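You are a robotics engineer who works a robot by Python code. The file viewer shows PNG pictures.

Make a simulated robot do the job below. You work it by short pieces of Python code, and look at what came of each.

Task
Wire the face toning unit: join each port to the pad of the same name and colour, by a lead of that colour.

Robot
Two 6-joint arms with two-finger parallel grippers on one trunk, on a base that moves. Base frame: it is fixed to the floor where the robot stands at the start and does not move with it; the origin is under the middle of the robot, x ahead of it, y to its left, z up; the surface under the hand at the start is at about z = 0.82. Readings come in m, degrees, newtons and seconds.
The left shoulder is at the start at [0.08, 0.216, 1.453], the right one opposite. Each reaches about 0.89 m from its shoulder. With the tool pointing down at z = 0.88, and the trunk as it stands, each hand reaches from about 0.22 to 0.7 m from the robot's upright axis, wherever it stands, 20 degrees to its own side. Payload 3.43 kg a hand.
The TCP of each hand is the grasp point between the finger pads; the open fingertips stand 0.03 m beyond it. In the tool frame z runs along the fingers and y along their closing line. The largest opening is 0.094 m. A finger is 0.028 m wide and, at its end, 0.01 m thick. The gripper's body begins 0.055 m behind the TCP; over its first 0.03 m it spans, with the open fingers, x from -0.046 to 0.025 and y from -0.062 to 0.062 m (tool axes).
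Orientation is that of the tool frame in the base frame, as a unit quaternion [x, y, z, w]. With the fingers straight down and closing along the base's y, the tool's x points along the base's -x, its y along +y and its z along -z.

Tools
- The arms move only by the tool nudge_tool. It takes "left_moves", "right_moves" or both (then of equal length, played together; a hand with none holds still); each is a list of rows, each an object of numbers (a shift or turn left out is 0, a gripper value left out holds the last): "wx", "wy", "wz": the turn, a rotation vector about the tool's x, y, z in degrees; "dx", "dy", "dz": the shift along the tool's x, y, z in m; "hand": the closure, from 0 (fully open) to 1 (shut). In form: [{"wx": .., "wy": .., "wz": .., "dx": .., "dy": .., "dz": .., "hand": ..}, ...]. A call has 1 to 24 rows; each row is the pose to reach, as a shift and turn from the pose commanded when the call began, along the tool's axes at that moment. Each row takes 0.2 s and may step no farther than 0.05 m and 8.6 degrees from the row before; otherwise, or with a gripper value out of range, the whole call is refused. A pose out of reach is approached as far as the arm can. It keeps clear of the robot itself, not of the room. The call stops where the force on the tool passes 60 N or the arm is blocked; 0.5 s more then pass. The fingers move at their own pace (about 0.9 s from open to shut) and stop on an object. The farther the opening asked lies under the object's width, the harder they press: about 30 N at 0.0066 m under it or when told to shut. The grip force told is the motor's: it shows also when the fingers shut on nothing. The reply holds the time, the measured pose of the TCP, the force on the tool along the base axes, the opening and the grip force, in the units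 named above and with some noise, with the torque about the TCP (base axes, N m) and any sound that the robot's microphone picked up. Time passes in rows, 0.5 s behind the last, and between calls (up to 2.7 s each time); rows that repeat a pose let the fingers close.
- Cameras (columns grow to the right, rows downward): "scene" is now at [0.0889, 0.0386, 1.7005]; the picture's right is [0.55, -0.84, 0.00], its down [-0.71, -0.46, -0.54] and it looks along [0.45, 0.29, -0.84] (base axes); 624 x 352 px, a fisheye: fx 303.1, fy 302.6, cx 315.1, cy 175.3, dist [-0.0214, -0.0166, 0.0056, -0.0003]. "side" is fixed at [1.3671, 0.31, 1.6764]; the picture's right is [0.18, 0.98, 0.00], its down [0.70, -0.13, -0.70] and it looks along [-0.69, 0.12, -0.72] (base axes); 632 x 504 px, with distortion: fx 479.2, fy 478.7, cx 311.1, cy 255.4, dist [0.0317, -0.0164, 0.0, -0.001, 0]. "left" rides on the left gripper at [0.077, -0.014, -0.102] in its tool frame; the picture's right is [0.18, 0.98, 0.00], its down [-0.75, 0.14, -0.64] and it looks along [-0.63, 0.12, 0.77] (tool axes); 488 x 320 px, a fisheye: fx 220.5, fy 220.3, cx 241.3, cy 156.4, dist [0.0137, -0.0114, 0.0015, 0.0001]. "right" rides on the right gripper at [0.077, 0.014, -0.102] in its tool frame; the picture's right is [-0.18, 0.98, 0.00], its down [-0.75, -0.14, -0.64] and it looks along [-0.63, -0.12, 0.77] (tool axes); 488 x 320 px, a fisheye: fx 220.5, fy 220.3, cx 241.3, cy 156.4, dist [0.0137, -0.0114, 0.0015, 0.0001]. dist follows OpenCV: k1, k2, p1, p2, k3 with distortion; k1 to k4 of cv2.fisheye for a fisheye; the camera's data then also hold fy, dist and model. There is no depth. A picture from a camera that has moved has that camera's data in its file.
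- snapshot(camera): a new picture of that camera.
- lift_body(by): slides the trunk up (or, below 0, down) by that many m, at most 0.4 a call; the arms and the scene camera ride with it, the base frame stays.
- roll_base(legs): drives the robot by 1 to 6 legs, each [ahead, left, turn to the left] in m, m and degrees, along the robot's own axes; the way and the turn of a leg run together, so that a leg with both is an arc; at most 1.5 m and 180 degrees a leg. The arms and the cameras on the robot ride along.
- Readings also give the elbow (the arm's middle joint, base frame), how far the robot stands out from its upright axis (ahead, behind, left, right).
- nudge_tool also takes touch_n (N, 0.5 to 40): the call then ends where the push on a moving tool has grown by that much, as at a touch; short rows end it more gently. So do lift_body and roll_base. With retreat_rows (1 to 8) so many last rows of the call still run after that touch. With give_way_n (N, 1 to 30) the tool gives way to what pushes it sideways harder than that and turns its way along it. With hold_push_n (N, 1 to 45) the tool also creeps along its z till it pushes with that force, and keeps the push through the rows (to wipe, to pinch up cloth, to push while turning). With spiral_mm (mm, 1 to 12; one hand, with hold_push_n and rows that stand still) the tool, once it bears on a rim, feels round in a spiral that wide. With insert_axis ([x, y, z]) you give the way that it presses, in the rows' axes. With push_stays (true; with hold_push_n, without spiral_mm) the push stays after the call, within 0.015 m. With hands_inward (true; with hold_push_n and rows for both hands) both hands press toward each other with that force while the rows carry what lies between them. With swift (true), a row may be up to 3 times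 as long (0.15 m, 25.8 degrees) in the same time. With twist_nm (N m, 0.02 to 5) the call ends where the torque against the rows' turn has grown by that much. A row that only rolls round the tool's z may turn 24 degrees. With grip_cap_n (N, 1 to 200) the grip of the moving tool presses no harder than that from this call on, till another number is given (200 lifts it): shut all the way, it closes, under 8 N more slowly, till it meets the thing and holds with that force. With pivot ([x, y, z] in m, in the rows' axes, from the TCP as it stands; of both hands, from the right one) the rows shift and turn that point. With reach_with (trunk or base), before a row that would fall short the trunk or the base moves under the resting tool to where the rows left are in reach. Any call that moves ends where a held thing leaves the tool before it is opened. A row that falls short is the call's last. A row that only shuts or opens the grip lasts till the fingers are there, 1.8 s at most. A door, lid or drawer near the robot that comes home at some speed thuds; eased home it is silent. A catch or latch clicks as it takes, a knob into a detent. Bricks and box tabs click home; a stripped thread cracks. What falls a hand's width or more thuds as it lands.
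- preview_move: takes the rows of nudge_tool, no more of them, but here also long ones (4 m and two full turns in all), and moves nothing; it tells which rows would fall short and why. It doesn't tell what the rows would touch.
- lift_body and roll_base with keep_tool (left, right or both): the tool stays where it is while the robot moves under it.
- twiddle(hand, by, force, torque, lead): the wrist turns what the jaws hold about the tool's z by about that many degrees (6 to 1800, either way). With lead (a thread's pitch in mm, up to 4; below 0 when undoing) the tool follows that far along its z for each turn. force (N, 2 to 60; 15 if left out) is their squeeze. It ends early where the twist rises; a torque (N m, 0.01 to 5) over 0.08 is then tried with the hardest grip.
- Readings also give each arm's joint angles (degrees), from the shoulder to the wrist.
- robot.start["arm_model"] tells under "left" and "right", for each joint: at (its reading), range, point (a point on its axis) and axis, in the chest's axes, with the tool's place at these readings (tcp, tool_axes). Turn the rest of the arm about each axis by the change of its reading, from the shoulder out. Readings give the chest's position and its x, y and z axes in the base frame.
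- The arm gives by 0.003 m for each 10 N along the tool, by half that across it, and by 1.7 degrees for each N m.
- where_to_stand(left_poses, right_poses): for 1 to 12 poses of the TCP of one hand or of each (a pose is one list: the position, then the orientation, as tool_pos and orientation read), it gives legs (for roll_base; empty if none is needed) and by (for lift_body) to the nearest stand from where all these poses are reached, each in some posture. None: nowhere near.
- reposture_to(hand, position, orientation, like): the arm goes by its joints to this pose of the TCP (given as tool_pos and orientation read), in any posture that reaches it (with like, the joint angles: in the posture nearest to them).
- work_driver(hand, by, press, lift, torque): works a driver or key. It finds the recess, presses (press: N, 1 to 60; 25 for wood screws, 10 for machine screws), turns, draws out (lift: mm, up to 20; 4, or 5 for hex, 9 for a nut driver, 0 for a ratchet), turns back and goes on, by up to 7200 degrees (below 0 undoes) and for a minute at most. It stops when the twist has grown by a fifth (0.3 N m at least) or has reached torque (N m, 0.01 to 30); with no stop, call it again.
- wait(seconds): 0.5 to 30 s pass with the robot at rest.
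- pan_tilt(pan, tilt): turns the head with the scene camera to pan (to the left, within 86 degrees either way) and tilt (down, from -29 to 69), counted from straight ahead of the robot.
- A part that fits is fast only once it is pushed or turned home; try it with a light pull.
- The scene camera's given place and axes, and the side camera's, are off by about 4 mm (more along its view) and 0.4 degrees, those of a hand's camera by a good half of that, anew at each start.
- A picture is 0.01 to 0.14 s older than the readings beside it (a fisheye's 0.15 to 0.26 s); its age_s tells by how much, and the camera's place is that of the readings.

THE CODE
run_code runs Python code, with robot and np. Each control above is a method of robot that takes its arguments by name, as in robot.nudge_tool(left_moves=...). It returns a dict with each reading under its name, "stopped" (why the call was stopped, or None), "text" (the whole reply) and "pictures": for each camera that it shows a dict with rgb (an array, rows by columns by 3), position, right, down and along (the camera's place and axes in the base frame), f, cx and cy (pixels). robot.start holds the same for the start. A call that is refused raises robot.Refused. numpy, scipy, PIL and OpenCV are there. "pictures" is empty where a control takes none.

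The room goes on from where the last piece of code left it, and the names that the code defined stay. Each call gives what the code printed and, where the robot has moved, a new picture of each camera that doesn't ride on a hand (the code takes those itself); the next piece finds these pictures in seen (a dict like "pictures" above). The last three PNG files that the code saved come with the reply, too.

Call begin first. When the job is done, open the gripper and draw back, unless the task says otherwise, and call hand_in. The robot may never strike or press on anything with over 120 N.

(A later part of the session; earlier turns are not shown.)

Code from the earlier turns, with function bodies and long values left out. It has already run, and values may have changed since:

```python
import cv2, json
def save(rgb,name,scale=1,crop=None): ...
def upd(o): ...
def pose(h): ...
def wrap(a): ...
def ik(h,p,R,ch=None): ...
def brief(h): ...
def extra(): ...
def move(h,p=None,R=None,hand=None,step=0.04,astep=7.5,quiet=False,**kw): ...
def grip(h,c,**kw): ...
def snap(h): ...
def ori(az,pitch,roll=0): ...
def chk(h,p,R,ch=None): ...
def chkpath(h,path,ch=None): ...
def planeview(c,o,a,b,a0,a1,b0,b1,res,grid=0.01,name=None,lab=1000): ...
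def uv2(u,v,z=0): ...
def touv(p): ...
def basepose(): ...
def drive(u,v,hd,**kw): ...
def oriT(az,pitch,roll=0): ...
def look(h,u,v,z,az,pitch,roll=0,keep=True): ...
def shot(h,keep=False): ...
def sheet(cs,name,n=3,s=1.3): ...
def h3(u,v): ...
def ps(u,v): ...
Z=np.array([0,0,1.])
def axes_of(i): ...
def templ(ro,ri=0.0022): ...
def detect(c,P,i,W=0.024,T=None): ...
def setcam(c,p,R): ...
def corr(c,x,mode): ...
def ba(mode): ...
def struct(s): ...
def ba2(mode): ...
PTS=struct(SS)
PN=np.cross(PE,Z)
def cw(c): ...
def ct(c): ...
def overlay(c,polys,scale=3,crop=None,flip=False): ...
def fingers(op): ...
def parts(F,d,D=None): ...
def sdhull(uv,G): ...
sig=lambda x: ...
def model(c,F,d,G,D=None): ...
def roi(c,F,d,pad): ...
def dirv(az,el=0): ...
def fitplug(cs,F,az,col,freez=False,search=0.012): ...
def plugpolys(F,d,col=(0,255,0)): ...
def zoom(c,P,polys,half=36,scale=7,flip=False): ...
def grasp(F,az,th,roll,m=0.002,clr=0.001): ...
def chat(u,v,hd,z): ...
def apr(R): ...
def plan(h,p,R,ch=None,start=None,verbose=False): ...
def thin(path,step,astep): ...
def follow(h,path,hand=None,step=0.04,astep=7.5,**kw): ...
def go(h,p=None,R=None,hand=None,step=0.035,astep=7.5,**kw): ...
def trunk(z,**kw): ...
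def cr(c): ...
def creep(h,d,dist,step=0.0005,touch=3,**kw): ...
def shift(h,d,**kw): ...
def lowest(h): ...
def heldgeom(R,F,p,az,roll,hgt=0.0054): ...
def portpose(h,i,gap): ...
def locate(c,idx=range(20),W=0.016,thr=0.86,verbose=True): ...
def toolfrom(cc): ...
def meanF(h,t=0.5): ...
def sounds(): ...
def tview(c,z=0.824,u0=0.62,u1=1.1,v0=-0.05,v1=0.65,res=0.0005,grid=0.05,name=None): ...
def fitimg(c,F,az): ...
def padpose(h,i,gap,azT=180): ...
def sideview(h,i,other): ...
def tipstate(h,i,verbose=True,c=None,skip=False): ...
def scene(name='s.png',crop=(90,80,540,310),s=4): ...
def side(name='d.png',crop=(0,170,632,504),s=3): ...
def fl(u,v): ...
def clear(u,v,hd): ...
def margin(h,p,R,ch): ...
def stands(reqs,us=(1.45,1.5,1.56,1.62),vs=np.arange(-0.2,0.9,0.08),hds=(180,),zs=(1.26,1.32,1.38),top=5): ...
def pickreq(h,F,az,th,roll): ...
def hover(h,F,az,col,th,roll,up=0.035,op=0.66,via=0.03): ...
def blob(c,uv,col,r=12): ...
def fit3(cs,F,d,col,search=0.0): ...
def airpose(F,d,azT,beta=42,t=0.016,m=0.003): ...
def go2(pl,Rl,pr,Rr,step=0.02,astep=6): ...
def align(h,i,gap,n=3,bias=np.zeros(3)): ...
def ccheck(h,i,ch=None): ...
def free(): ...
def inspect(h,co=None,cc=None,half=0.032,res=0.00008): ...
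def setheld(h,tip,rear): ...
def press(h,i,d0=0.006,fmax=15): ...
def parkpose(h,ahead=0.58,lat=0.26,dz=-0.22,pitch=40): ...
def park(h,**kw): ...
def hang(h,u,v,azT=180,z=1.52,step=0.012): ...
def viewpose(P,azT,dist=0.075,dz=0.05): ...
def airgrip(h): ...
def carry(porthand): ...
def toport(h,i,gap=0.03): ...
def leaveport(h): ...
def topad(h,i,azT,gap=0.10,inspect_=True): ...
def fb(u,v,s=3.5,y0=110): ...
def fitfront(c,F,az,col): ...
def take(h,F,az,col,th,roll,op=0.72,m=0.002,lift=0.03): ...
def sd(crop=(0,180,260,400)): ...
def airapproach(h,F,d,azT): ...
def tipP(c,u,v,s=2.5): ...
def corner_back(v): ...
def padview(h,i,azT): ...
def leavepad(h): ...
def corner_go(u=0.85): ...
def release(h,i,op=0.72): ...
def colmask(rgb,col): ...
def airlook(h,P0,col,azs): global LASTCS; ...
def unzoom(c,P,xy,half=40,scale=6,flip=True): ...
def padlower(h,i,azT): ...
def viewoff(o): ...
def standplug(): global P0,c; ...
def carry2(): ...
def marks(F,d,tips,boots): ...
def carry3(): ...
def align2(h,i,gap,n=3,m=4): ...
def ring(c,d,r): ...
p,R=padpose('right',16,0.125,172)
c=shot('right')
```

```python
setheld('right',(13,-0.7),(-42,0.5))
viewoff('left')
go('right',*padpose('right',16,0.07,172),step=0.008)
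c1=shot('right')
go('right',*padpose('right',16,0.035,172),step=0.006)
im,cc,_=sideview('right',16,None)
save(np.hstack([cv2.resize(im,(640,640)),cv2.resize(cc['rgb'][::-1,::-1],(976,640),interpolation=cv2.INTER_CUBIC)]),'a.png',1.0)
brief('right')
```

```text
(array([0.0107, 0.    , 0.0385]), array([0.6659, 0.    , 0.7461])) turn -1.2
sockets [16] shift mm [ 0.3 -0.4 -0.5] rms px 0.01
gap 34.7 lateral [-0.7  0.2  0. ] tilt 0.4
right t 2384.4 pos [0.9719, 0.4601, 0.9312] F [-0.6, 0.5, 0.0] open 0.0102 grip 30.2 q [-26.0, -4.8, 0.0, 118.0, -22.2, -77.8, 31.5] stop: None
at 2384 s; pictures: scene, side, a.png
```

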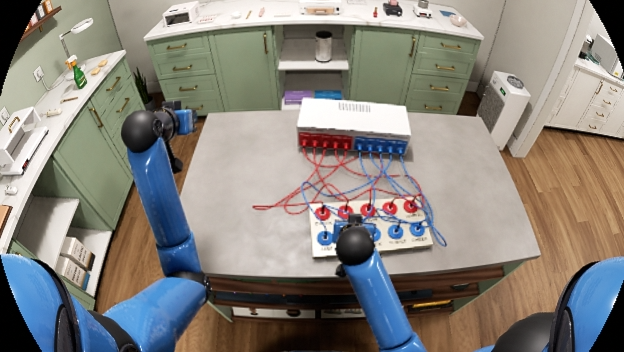

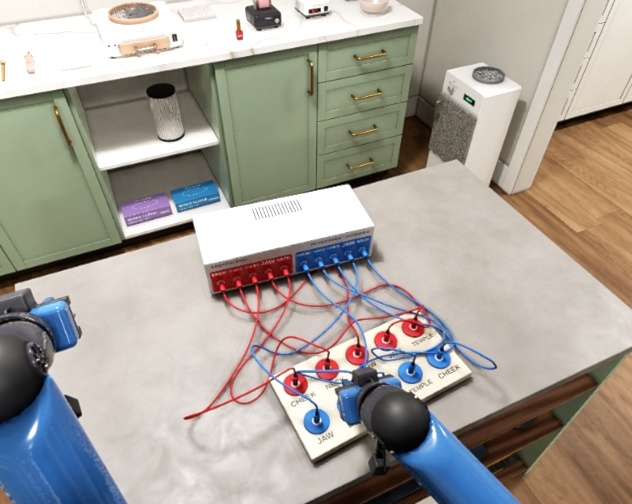

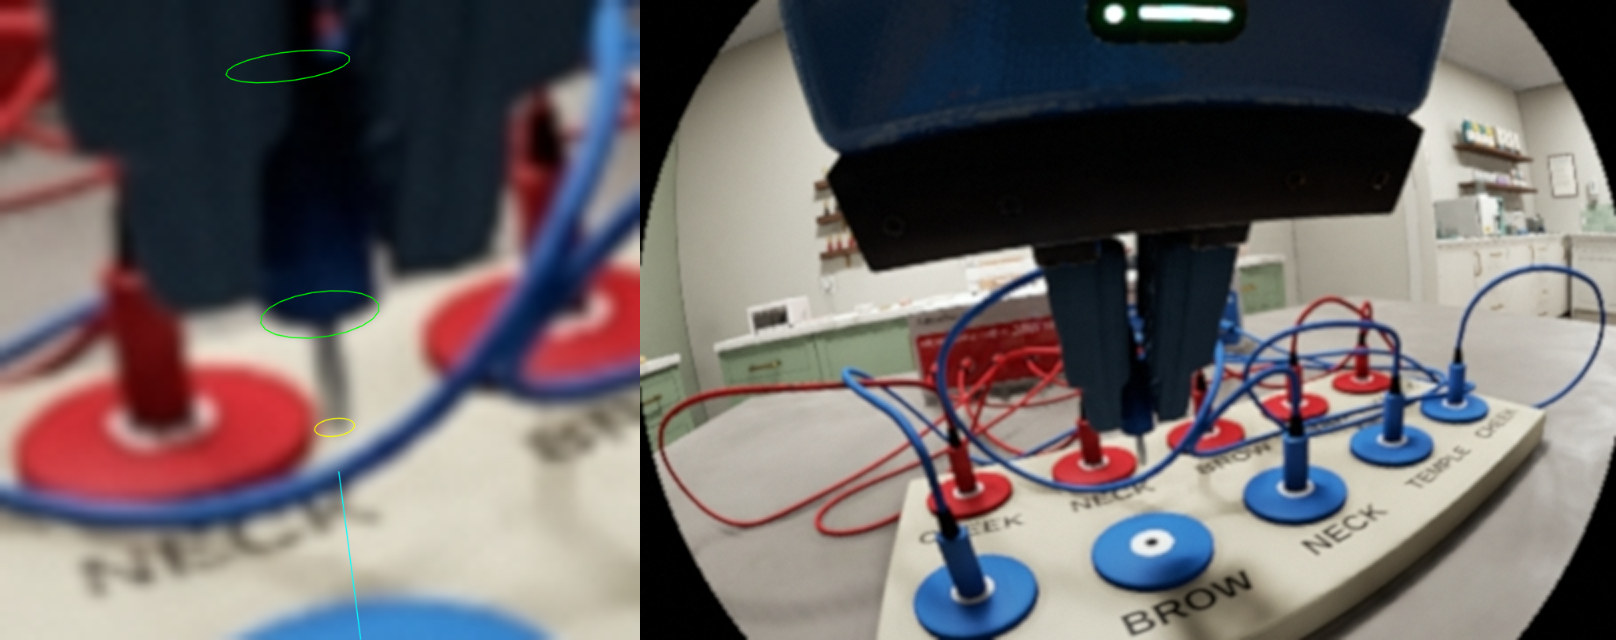

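```python
go('right',*padpose('right',16,0.016,172),step=0.005)
align('right',16,0.005,4)
im,cc,_=sideview('right',16,None)
save(np.hstack([cv2.resize(im,(640,640)),cv2.resize(cc['rgb'][::-1,::-1],(976,640),interpolation=cv2.INTER_CUBIC)]),'a.png',1.0)
brief('right')
```

```text
sockets [16] shift mm [-0.1  0.1  0.1] rms px 0.00
gap 15.6 lateral [1.9 0.5 0. ] tilt 0.1
sockets [16] shift mm [ 0.2  0.5 -0.4] rms px 0.01
gap 5.3 lateral [ 0.4 -0.2  0. ] tilt 0.1
sockets [16] shift mm [ 0.2  0.5 -0.4] rms px 0.01
gap 5.0 lateral [ 0.3 -0.3  0. ] tilt 0.1
sockets [16] shift mm [ 0.2  0.5 -0.4] rms px 0.01
gap 5.0 lateral [ 0.3 -0.4  0. ] tilt 0.1
right t 2388.6 pos [0.9736, 0.4599, 0.9016] F [-0.6, -0.3, -0.1] open 0.0102 grip 30.0 q [-26.3, -6.0, 0.0, 113.5, -23.3, -72.5, 34.5] stop: None
at 2389 s; pictures: scene, side, a.png
```

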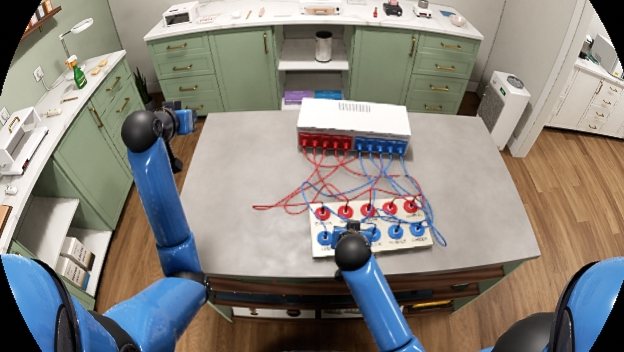

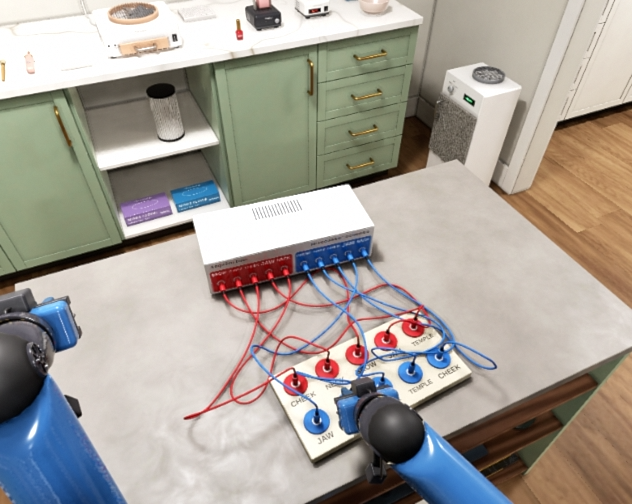

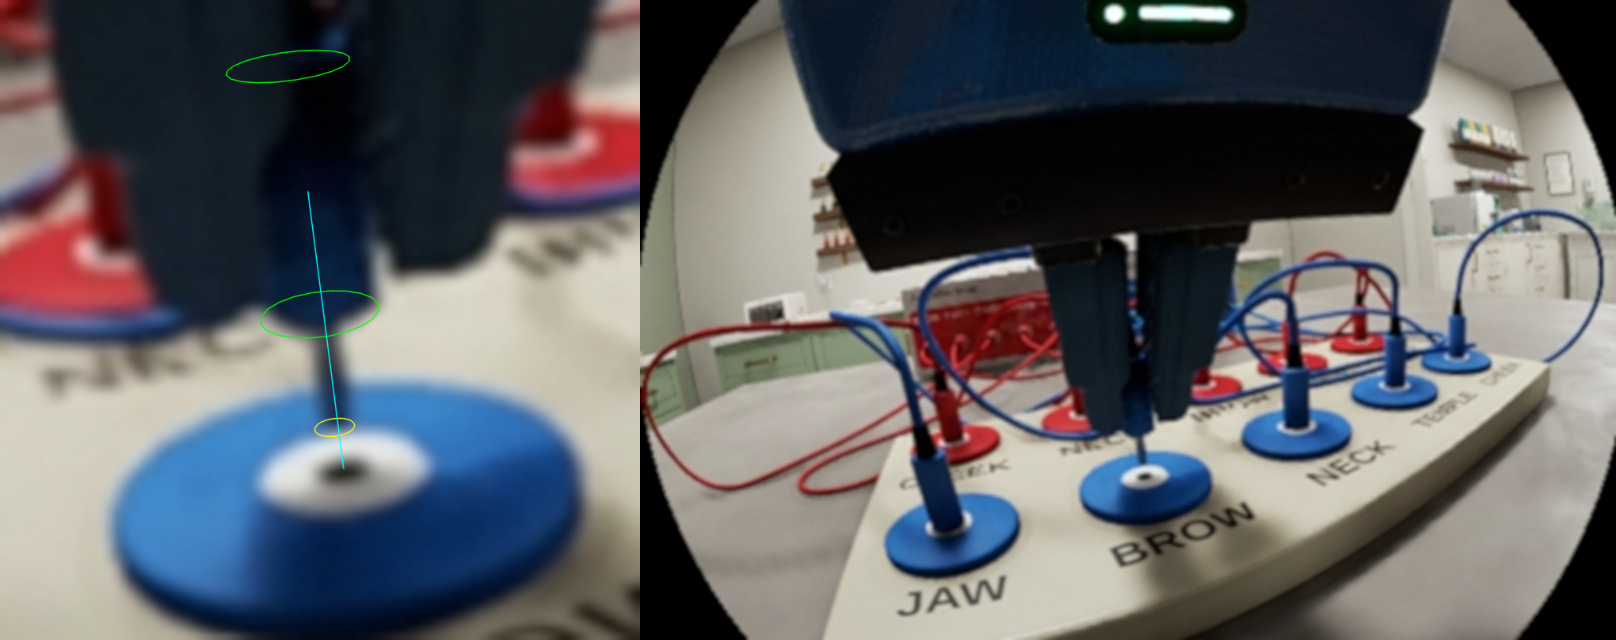

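```python
ok=press('right',16); print(ok)
im,cc,_=sideview('right',16,None)
save(np.hstack([cv2.resize(im,(640,640)),cv2.resize(cc['rgb'][::-1,::-1],(976,640),interpolation=cv2.INTER_CUBIC)]),'a.png',1.0)
brief('right')
```

```text
enter gap -3.5 Fn 2.3 side [ 0.4 -2.8  0. ]  []
  push gap -8.3 Fn 8.4 side [ 0.9 -1.8  0. ]  []
  push gap -13.1 Fn 3.5 side [2.2 0.1 0. ] touch ['heard: snap']
  ease gap -13.4 Fn -1.6 side [ 2.1 -0.4  0. ]  []
HOLDS
True
no sockets seen
gap -13.3 lateral [ 0.  -0.9  0. ] tilt 0.1
right t 2406.1 pos [0.9738, 0.4594, 0.8827] F [3.3, 0.8, 0.2] open 0.0101 grip 30.2 q [-26.1, -6.4, 0.0, 110.4, -23.6, -69.4, 35.9] stop: None
at 2406 s; pictures: scene, side, a.png
```

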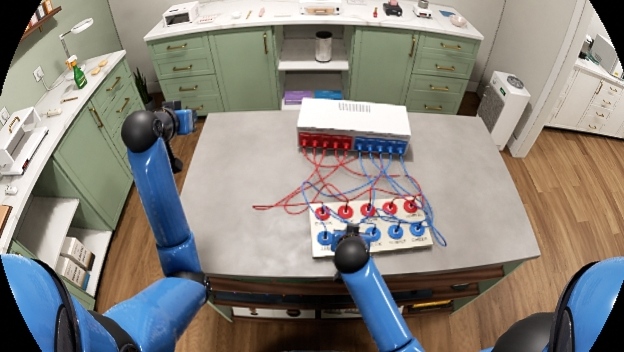

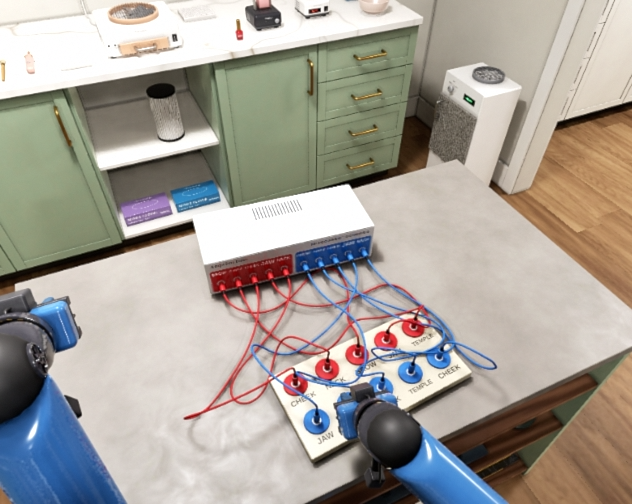

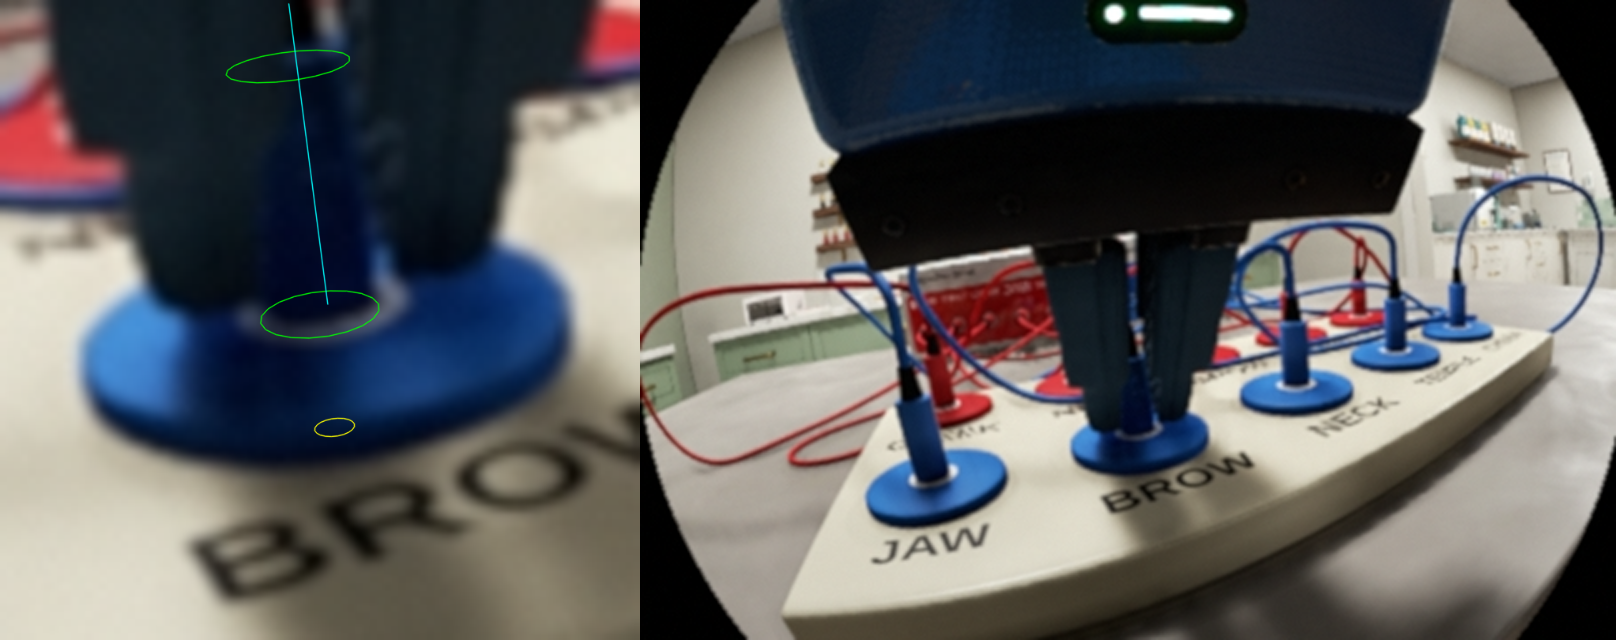

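```python
im=release('right',16)
c=shot('right')
save(np.hstack([cv2.resize(im,(640,640)),cv2.resize(c['rgb'][::-1,::-1],(976,640),interpolation=cv2.INTER_CUBIC)]),'a.png',1.0)
brief('right')
```

```text
released 16 []
right t 2410.0 pos [1.0082, 0.4646, 0.9028] F [-0.6, 0.5, 0.5] open 0.026 grip 0.0 q [-30.2, -10.6, 0.0, 118.3, -25.4, -74.3, 38.1] stop: None
at 2410 s; pictures: scene, side, a.png
```

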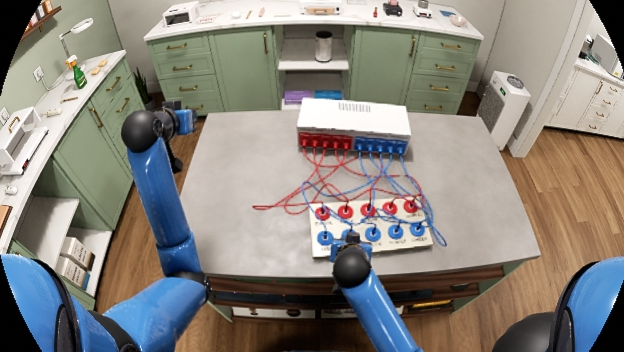

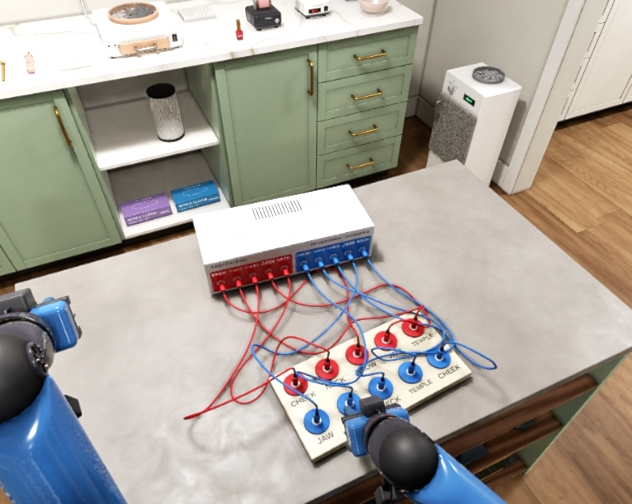

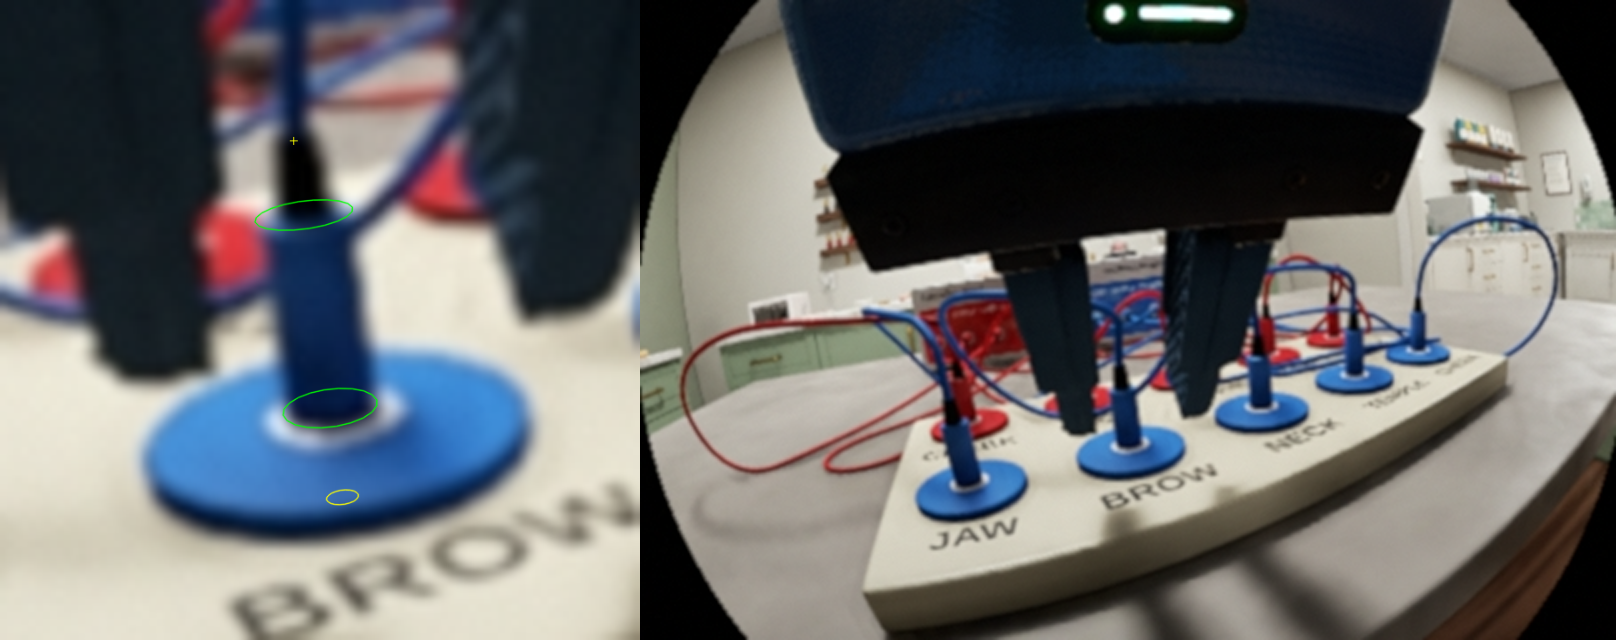

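```python
shift('right',uv2(0.012,0,0.05),step=0.012)
trunk(1.42)
p,R=pose('right'); print(touv(p))
go('right',p+Z*0.01,oriT(172,52),hand=0.0,step=0.012)
brief('right')
c=locate(shot('right'),[],verbose=False)
save(cv2.resize(c['rgb'][::-1,::-1],(1464,960),interpolation=cv2.INTER_CUBIC),'a.png',1.0)
print(np.round(np.array([touv(x) for x in PTS]),3))
```

```text
[1.1011 0.2141 1.0152]
right t 2413.6 pos [1.0225, 0.4694, 1.0248] F [-0.6, 0.4, -0.8] open 0.094 grip 0.0 q [-29.9, -7.7, 0.0, 128.4, -22.2, -89.1, 32.2] stop: None
[[0.665 0.083 0.859]
 [0.669 0.12  0.859]
 [0.672 0.157 0.859]
 [0.676 0.194 0.859]
 [0.679 0.231 0.859]
 [0.684 0.279 0.859]
 [0.687 0.316 0.859]
 [0.691 0.353 0.859]
 [0.694 0.39  0.859]
 [0.698 0.427 0.859]
 [0.959 0.145 0.848]
 [0.953 0.214 0.848]
 [0.948 0.284 0.848]
 [0.942 0.354 0.848]
 [0.936 0.423 0.848]
 [1.043 0.151 0.848]
 [1.037 0.221 0.848]
 [1.031 0.291 0.848]
 [1.026 0.36  0.848]
 [1.02  0.43  0.848]]
at 2414 s; pictures: scene, side, a.png
```

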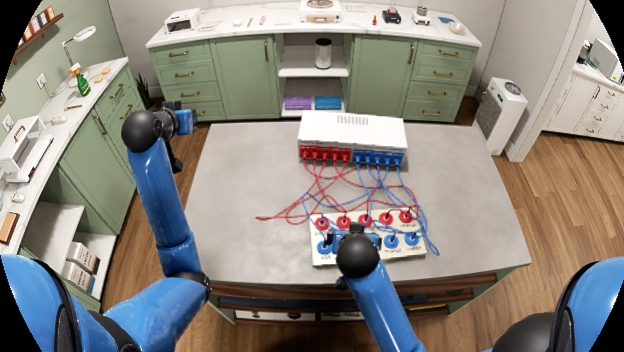

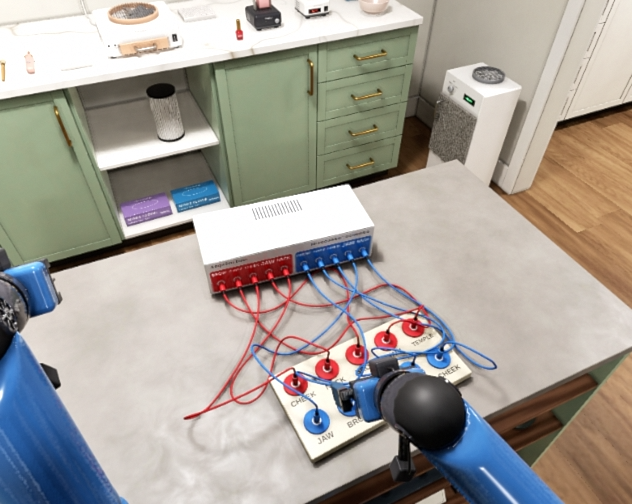

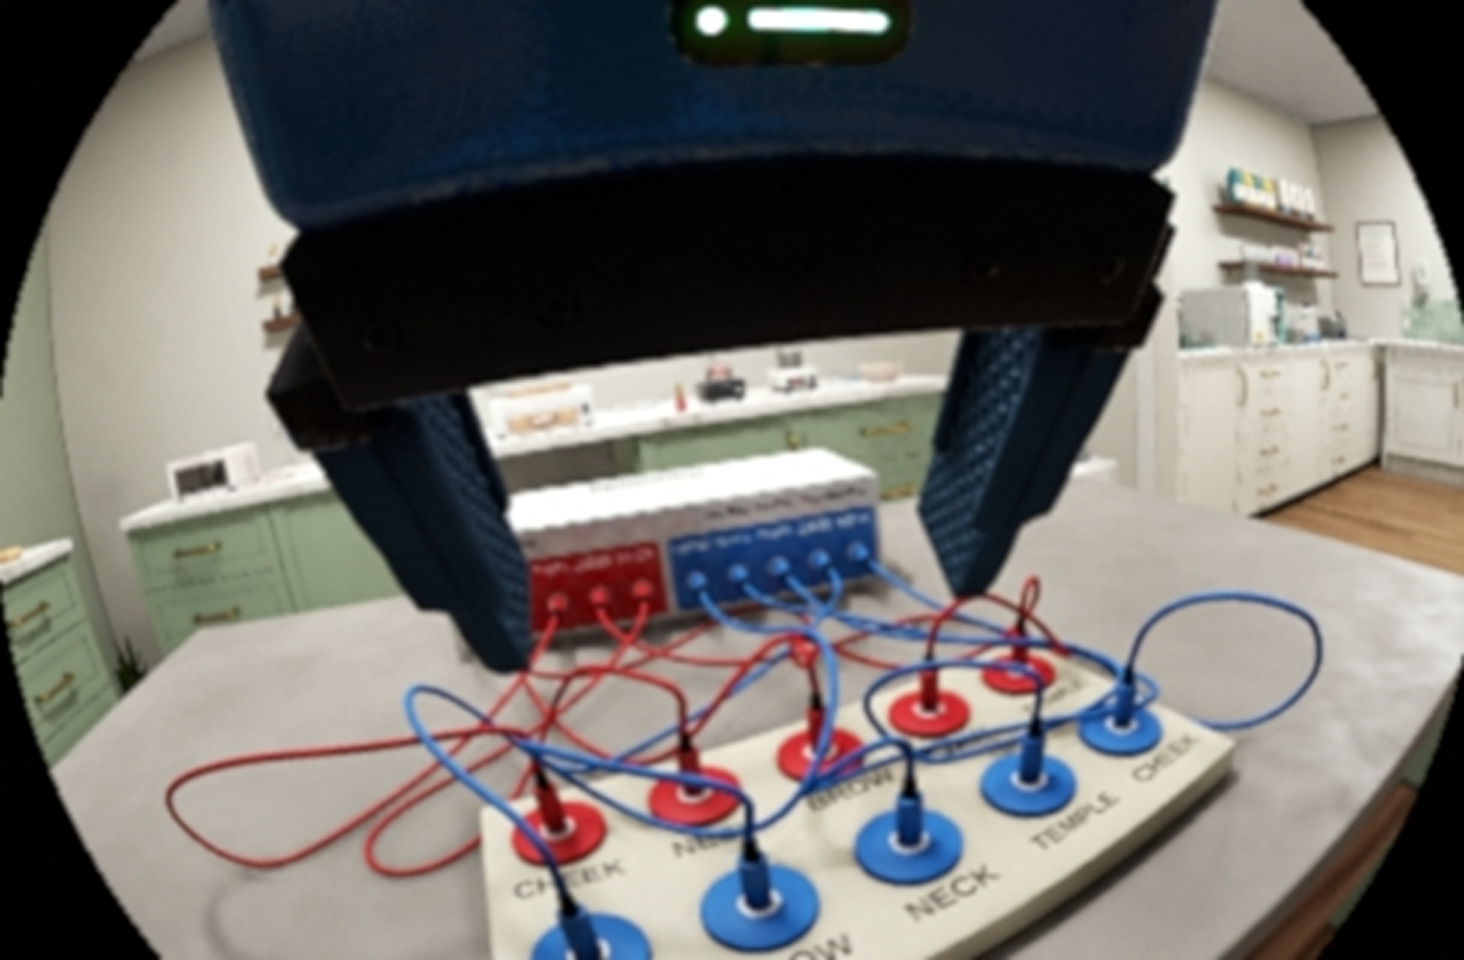

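```python
def tiles(c,idx,half=17,sc=10):
    out=[]
    for i in idx:
        n=PN if i<10 else Z
        im=zoom(c,PTS[i]+n*0.014,plugpolys(PTS[i],-n),half,sc,True).copy()
        cv2.putText(im,str(i),(5,22),cv2.FONT_HERSHEY_SIMPLEX,0.8,(255,255,255),2); out.append(im)
    return np.hstack(out)
go('right',uv2(1.10,0.30,1.015),oriT(176,66),step=0.015)
c1=locate(shot('right'),[],verbose=False)
go('right',uv2(1.02,0.30,1.015),oriT(176,66),step=0.015)
c2=locate(shot('right'),[],verbose=False)
save(np.vstack([tiles(c2,range(10,15)),tiles(c1,range(15,20))]),'a.png',1.0)
save(cv2.resize(c2['rgb'][::-1,::-1],(1464,960),interpolation=cv2.INTER_CUBIC),'b.png',1.0)
brief('right')
```

```text
right t 2418.4 pos [0.9216, 0.5301, 1.0154] F [0.1, 0.0, 0.0] open 0.094 grip 0.0 q [-6.8, 7.1, 0.0, 115.1, -4.3, -98.8, 9.1] stop: None
at 2418 s; pictures: scene, side, a.png, b.png
```

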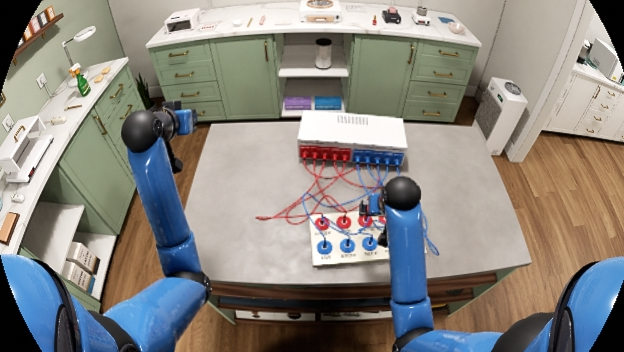

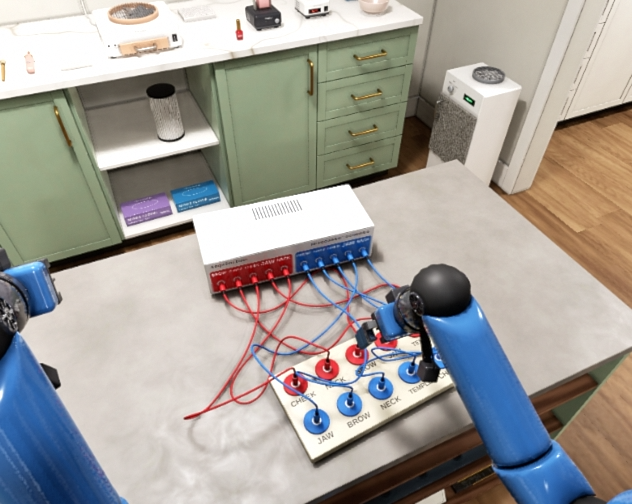

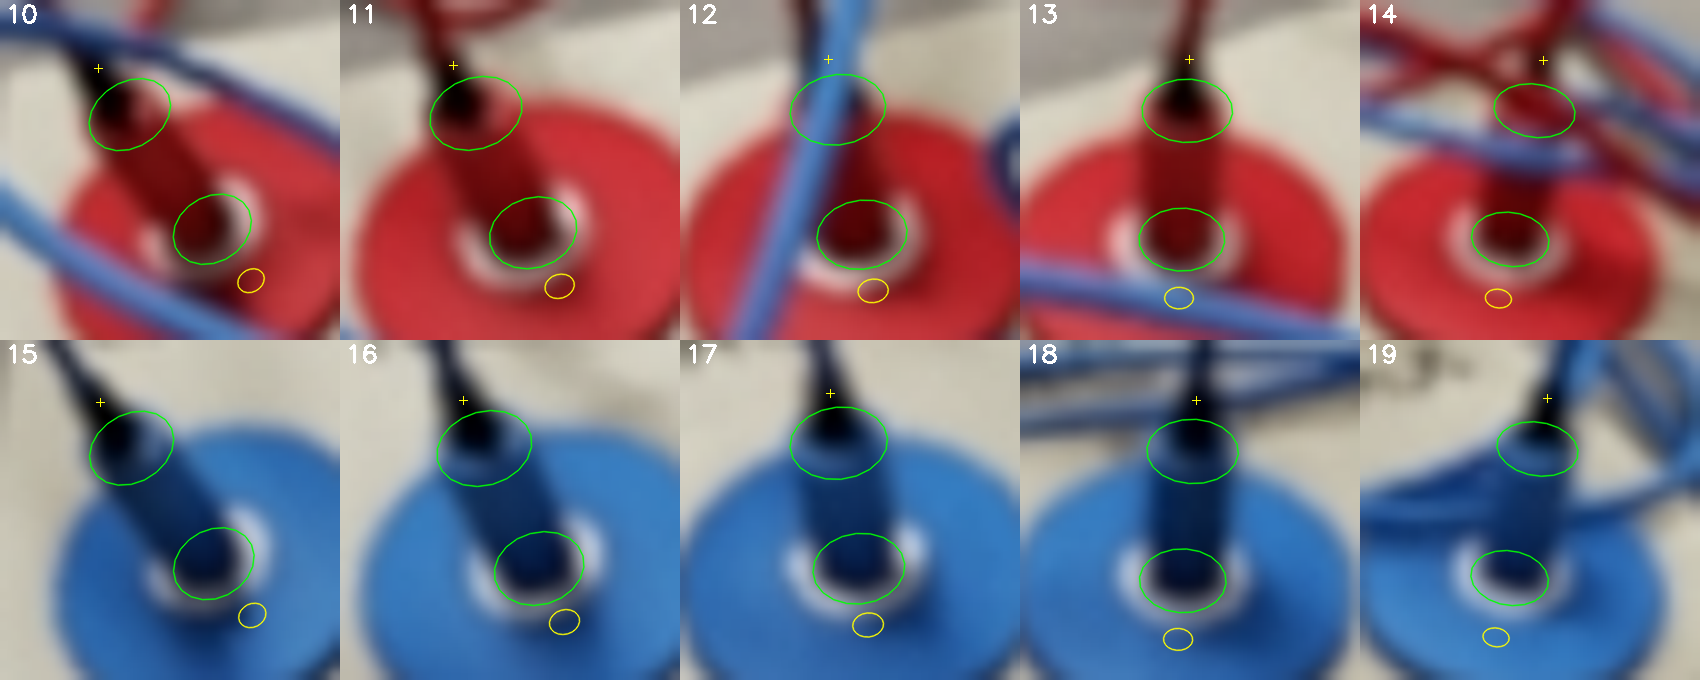

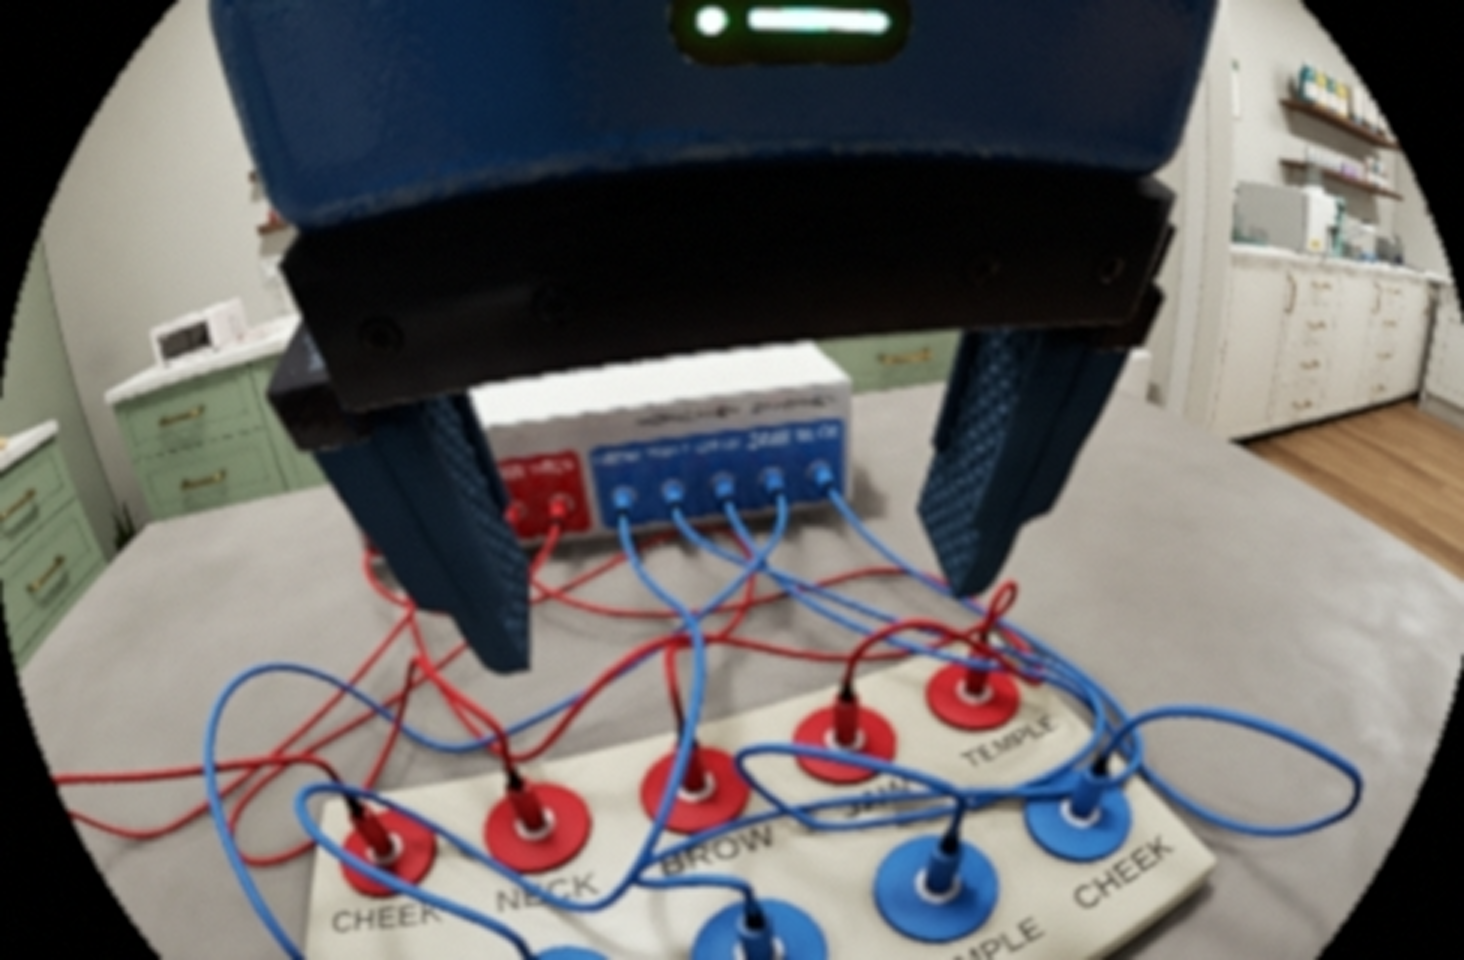

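```python
go('right',uv2(0.80,0.345,1.00),oriT(175,62),step=0.02)
c1=locate(shot('right'),[],verbose=False)
go('right',uv2(0.79,0.165,1.00),oriT(175,62),step=0.02)
c2=locate(shot('right'),[],verbose=False)
save(np.vstack([tiles(c2,range(0,5)),tiles(c1,range(5,10))]),'a.png',1.0)
save(np.hstack([c2['rgb'][::-1,::-1],c1['rgb'][::-1,::-1]]),'b.png',1.9)
brief('right')
```

```text
right t 2425.2 pos [0.7285, 0.348, 0.9999] F [0.0, 0.0, -0.6] open 0.094 grip 0.1 q [-16.9, 47.6, 0.0, 45.1, -10.5, -67.0, 23.7] stop: None
at 2425 s; pictures: scene, side, a.png, b.png
```

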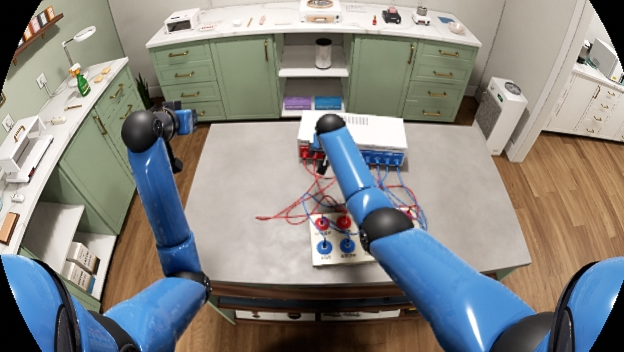

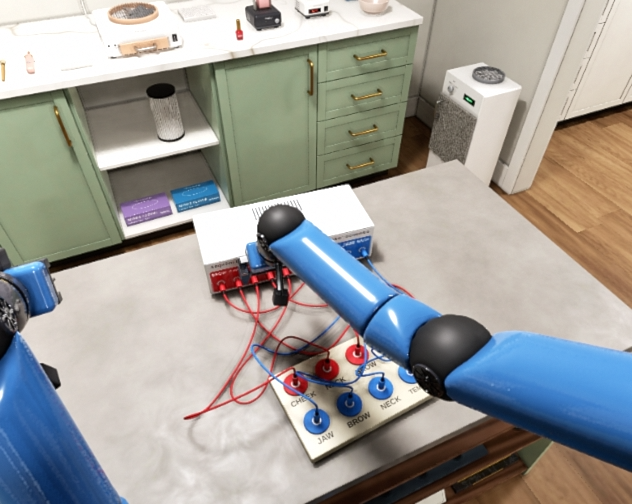

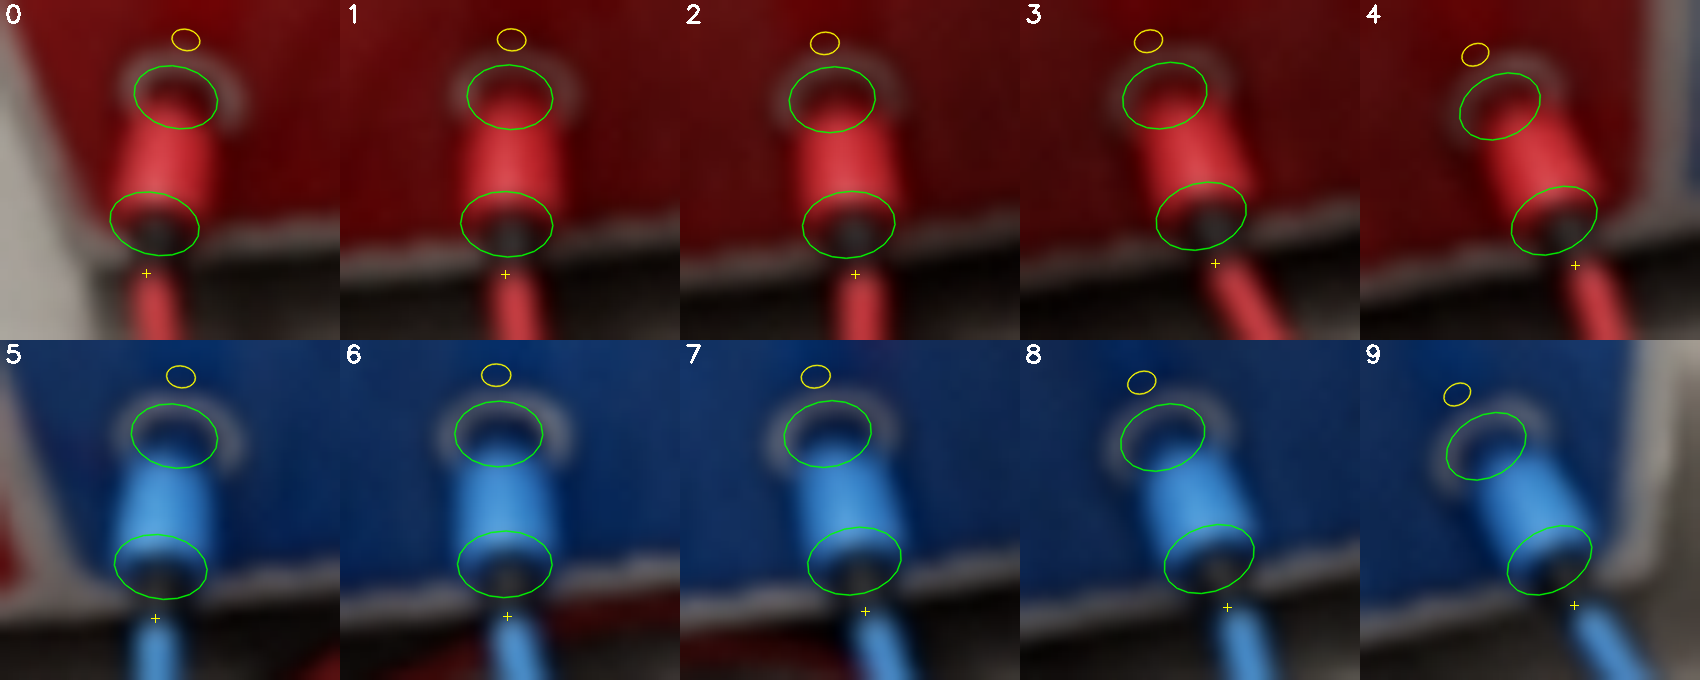

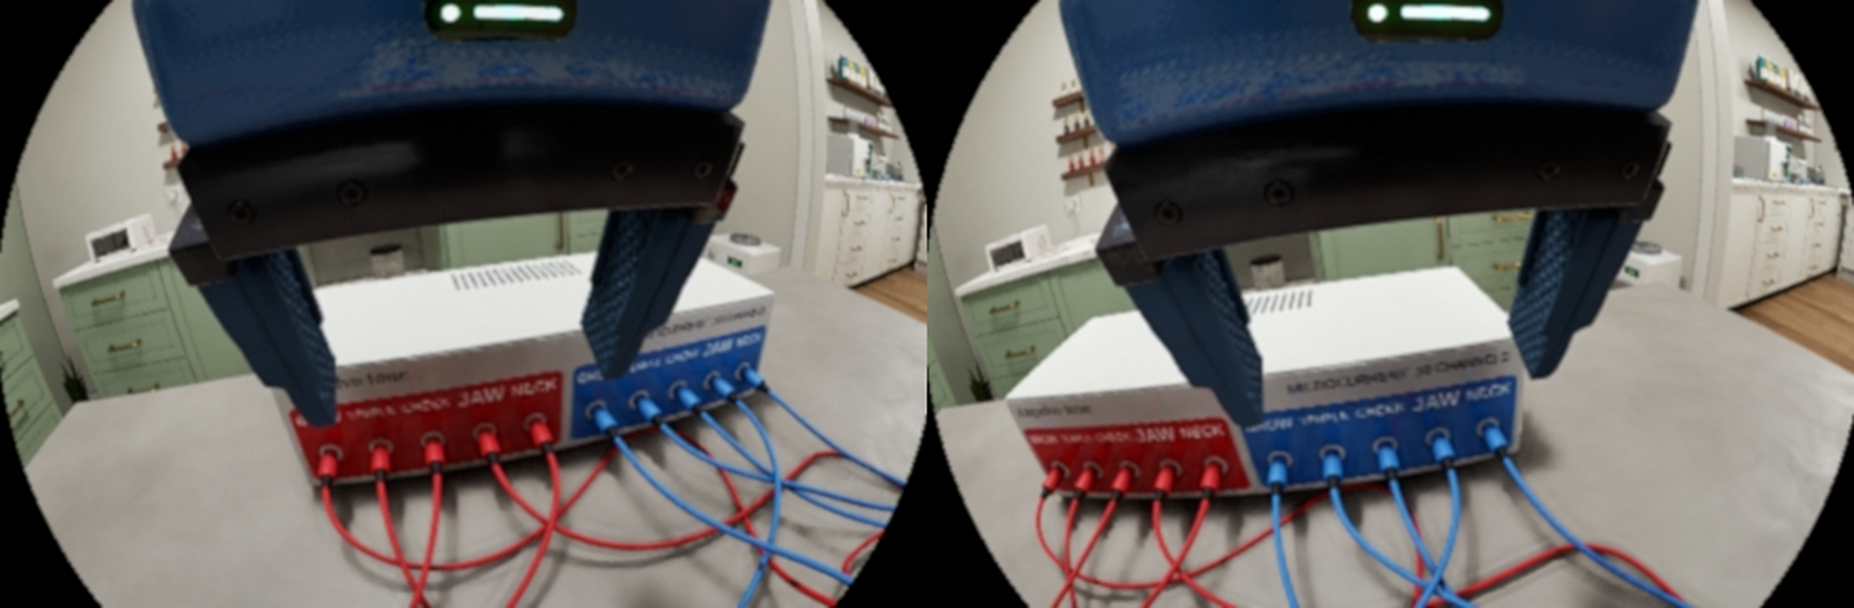

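```python
go('right',uv2(0.86,0.22,1.10),oriT(178,48),step=0.02)
go('right',*parkpose('right',ahead=0.60,lat=0.30,dz=-0.17,pitch=35),hand=0.0)
go('left',*parkpose('left',ahead=0.60,lat=0.30,dz=-0.17,pitch=35),hand=0.0)
drive(1.58,0.28,180)
scene('a.png',crop=(190,110,430,300),s=5)
drive(1.72,0.28,180)
upd(robot.wait(seconds=3.0)); print(sounds())
brief('left'); brief('right')
side('b.png',crop=(170,170,530,480),s=3.5)
```

```text
>> stops so far: 1
base [   1.58     0.277 -179.996] odo [1.4706, 0.6427, -166.5] chest [1.4707, 0.6407, 1.4207] stop None
  >> stops so far: 1
base [  1.724   0.285 179.968] odo [1.6079, 0.679, -166.2] chest [1.6086, 0.6822, 1.4196] stop None
[]
left t 2437.2 pos [1.0933, 0.2466, 1.2524] F [-1.0, -0.5, -0.5] open 0.0942 grip 0.2 q [13.9, 24.1, 0.0, 128.2, 11.8, -97.7, -6.4] stop: None
right t 2437.2 pos [0.9522, 0.8309, 1.2521] F [-0.9, 0.4, 0.8] open 0.094 grip 0.1 q [13.1, 24.2, 0.0, 128.2, 10.7, -97.9, -6.3] stop: None
at 2437 s; pictures: scene, side, a.png, b.png
```

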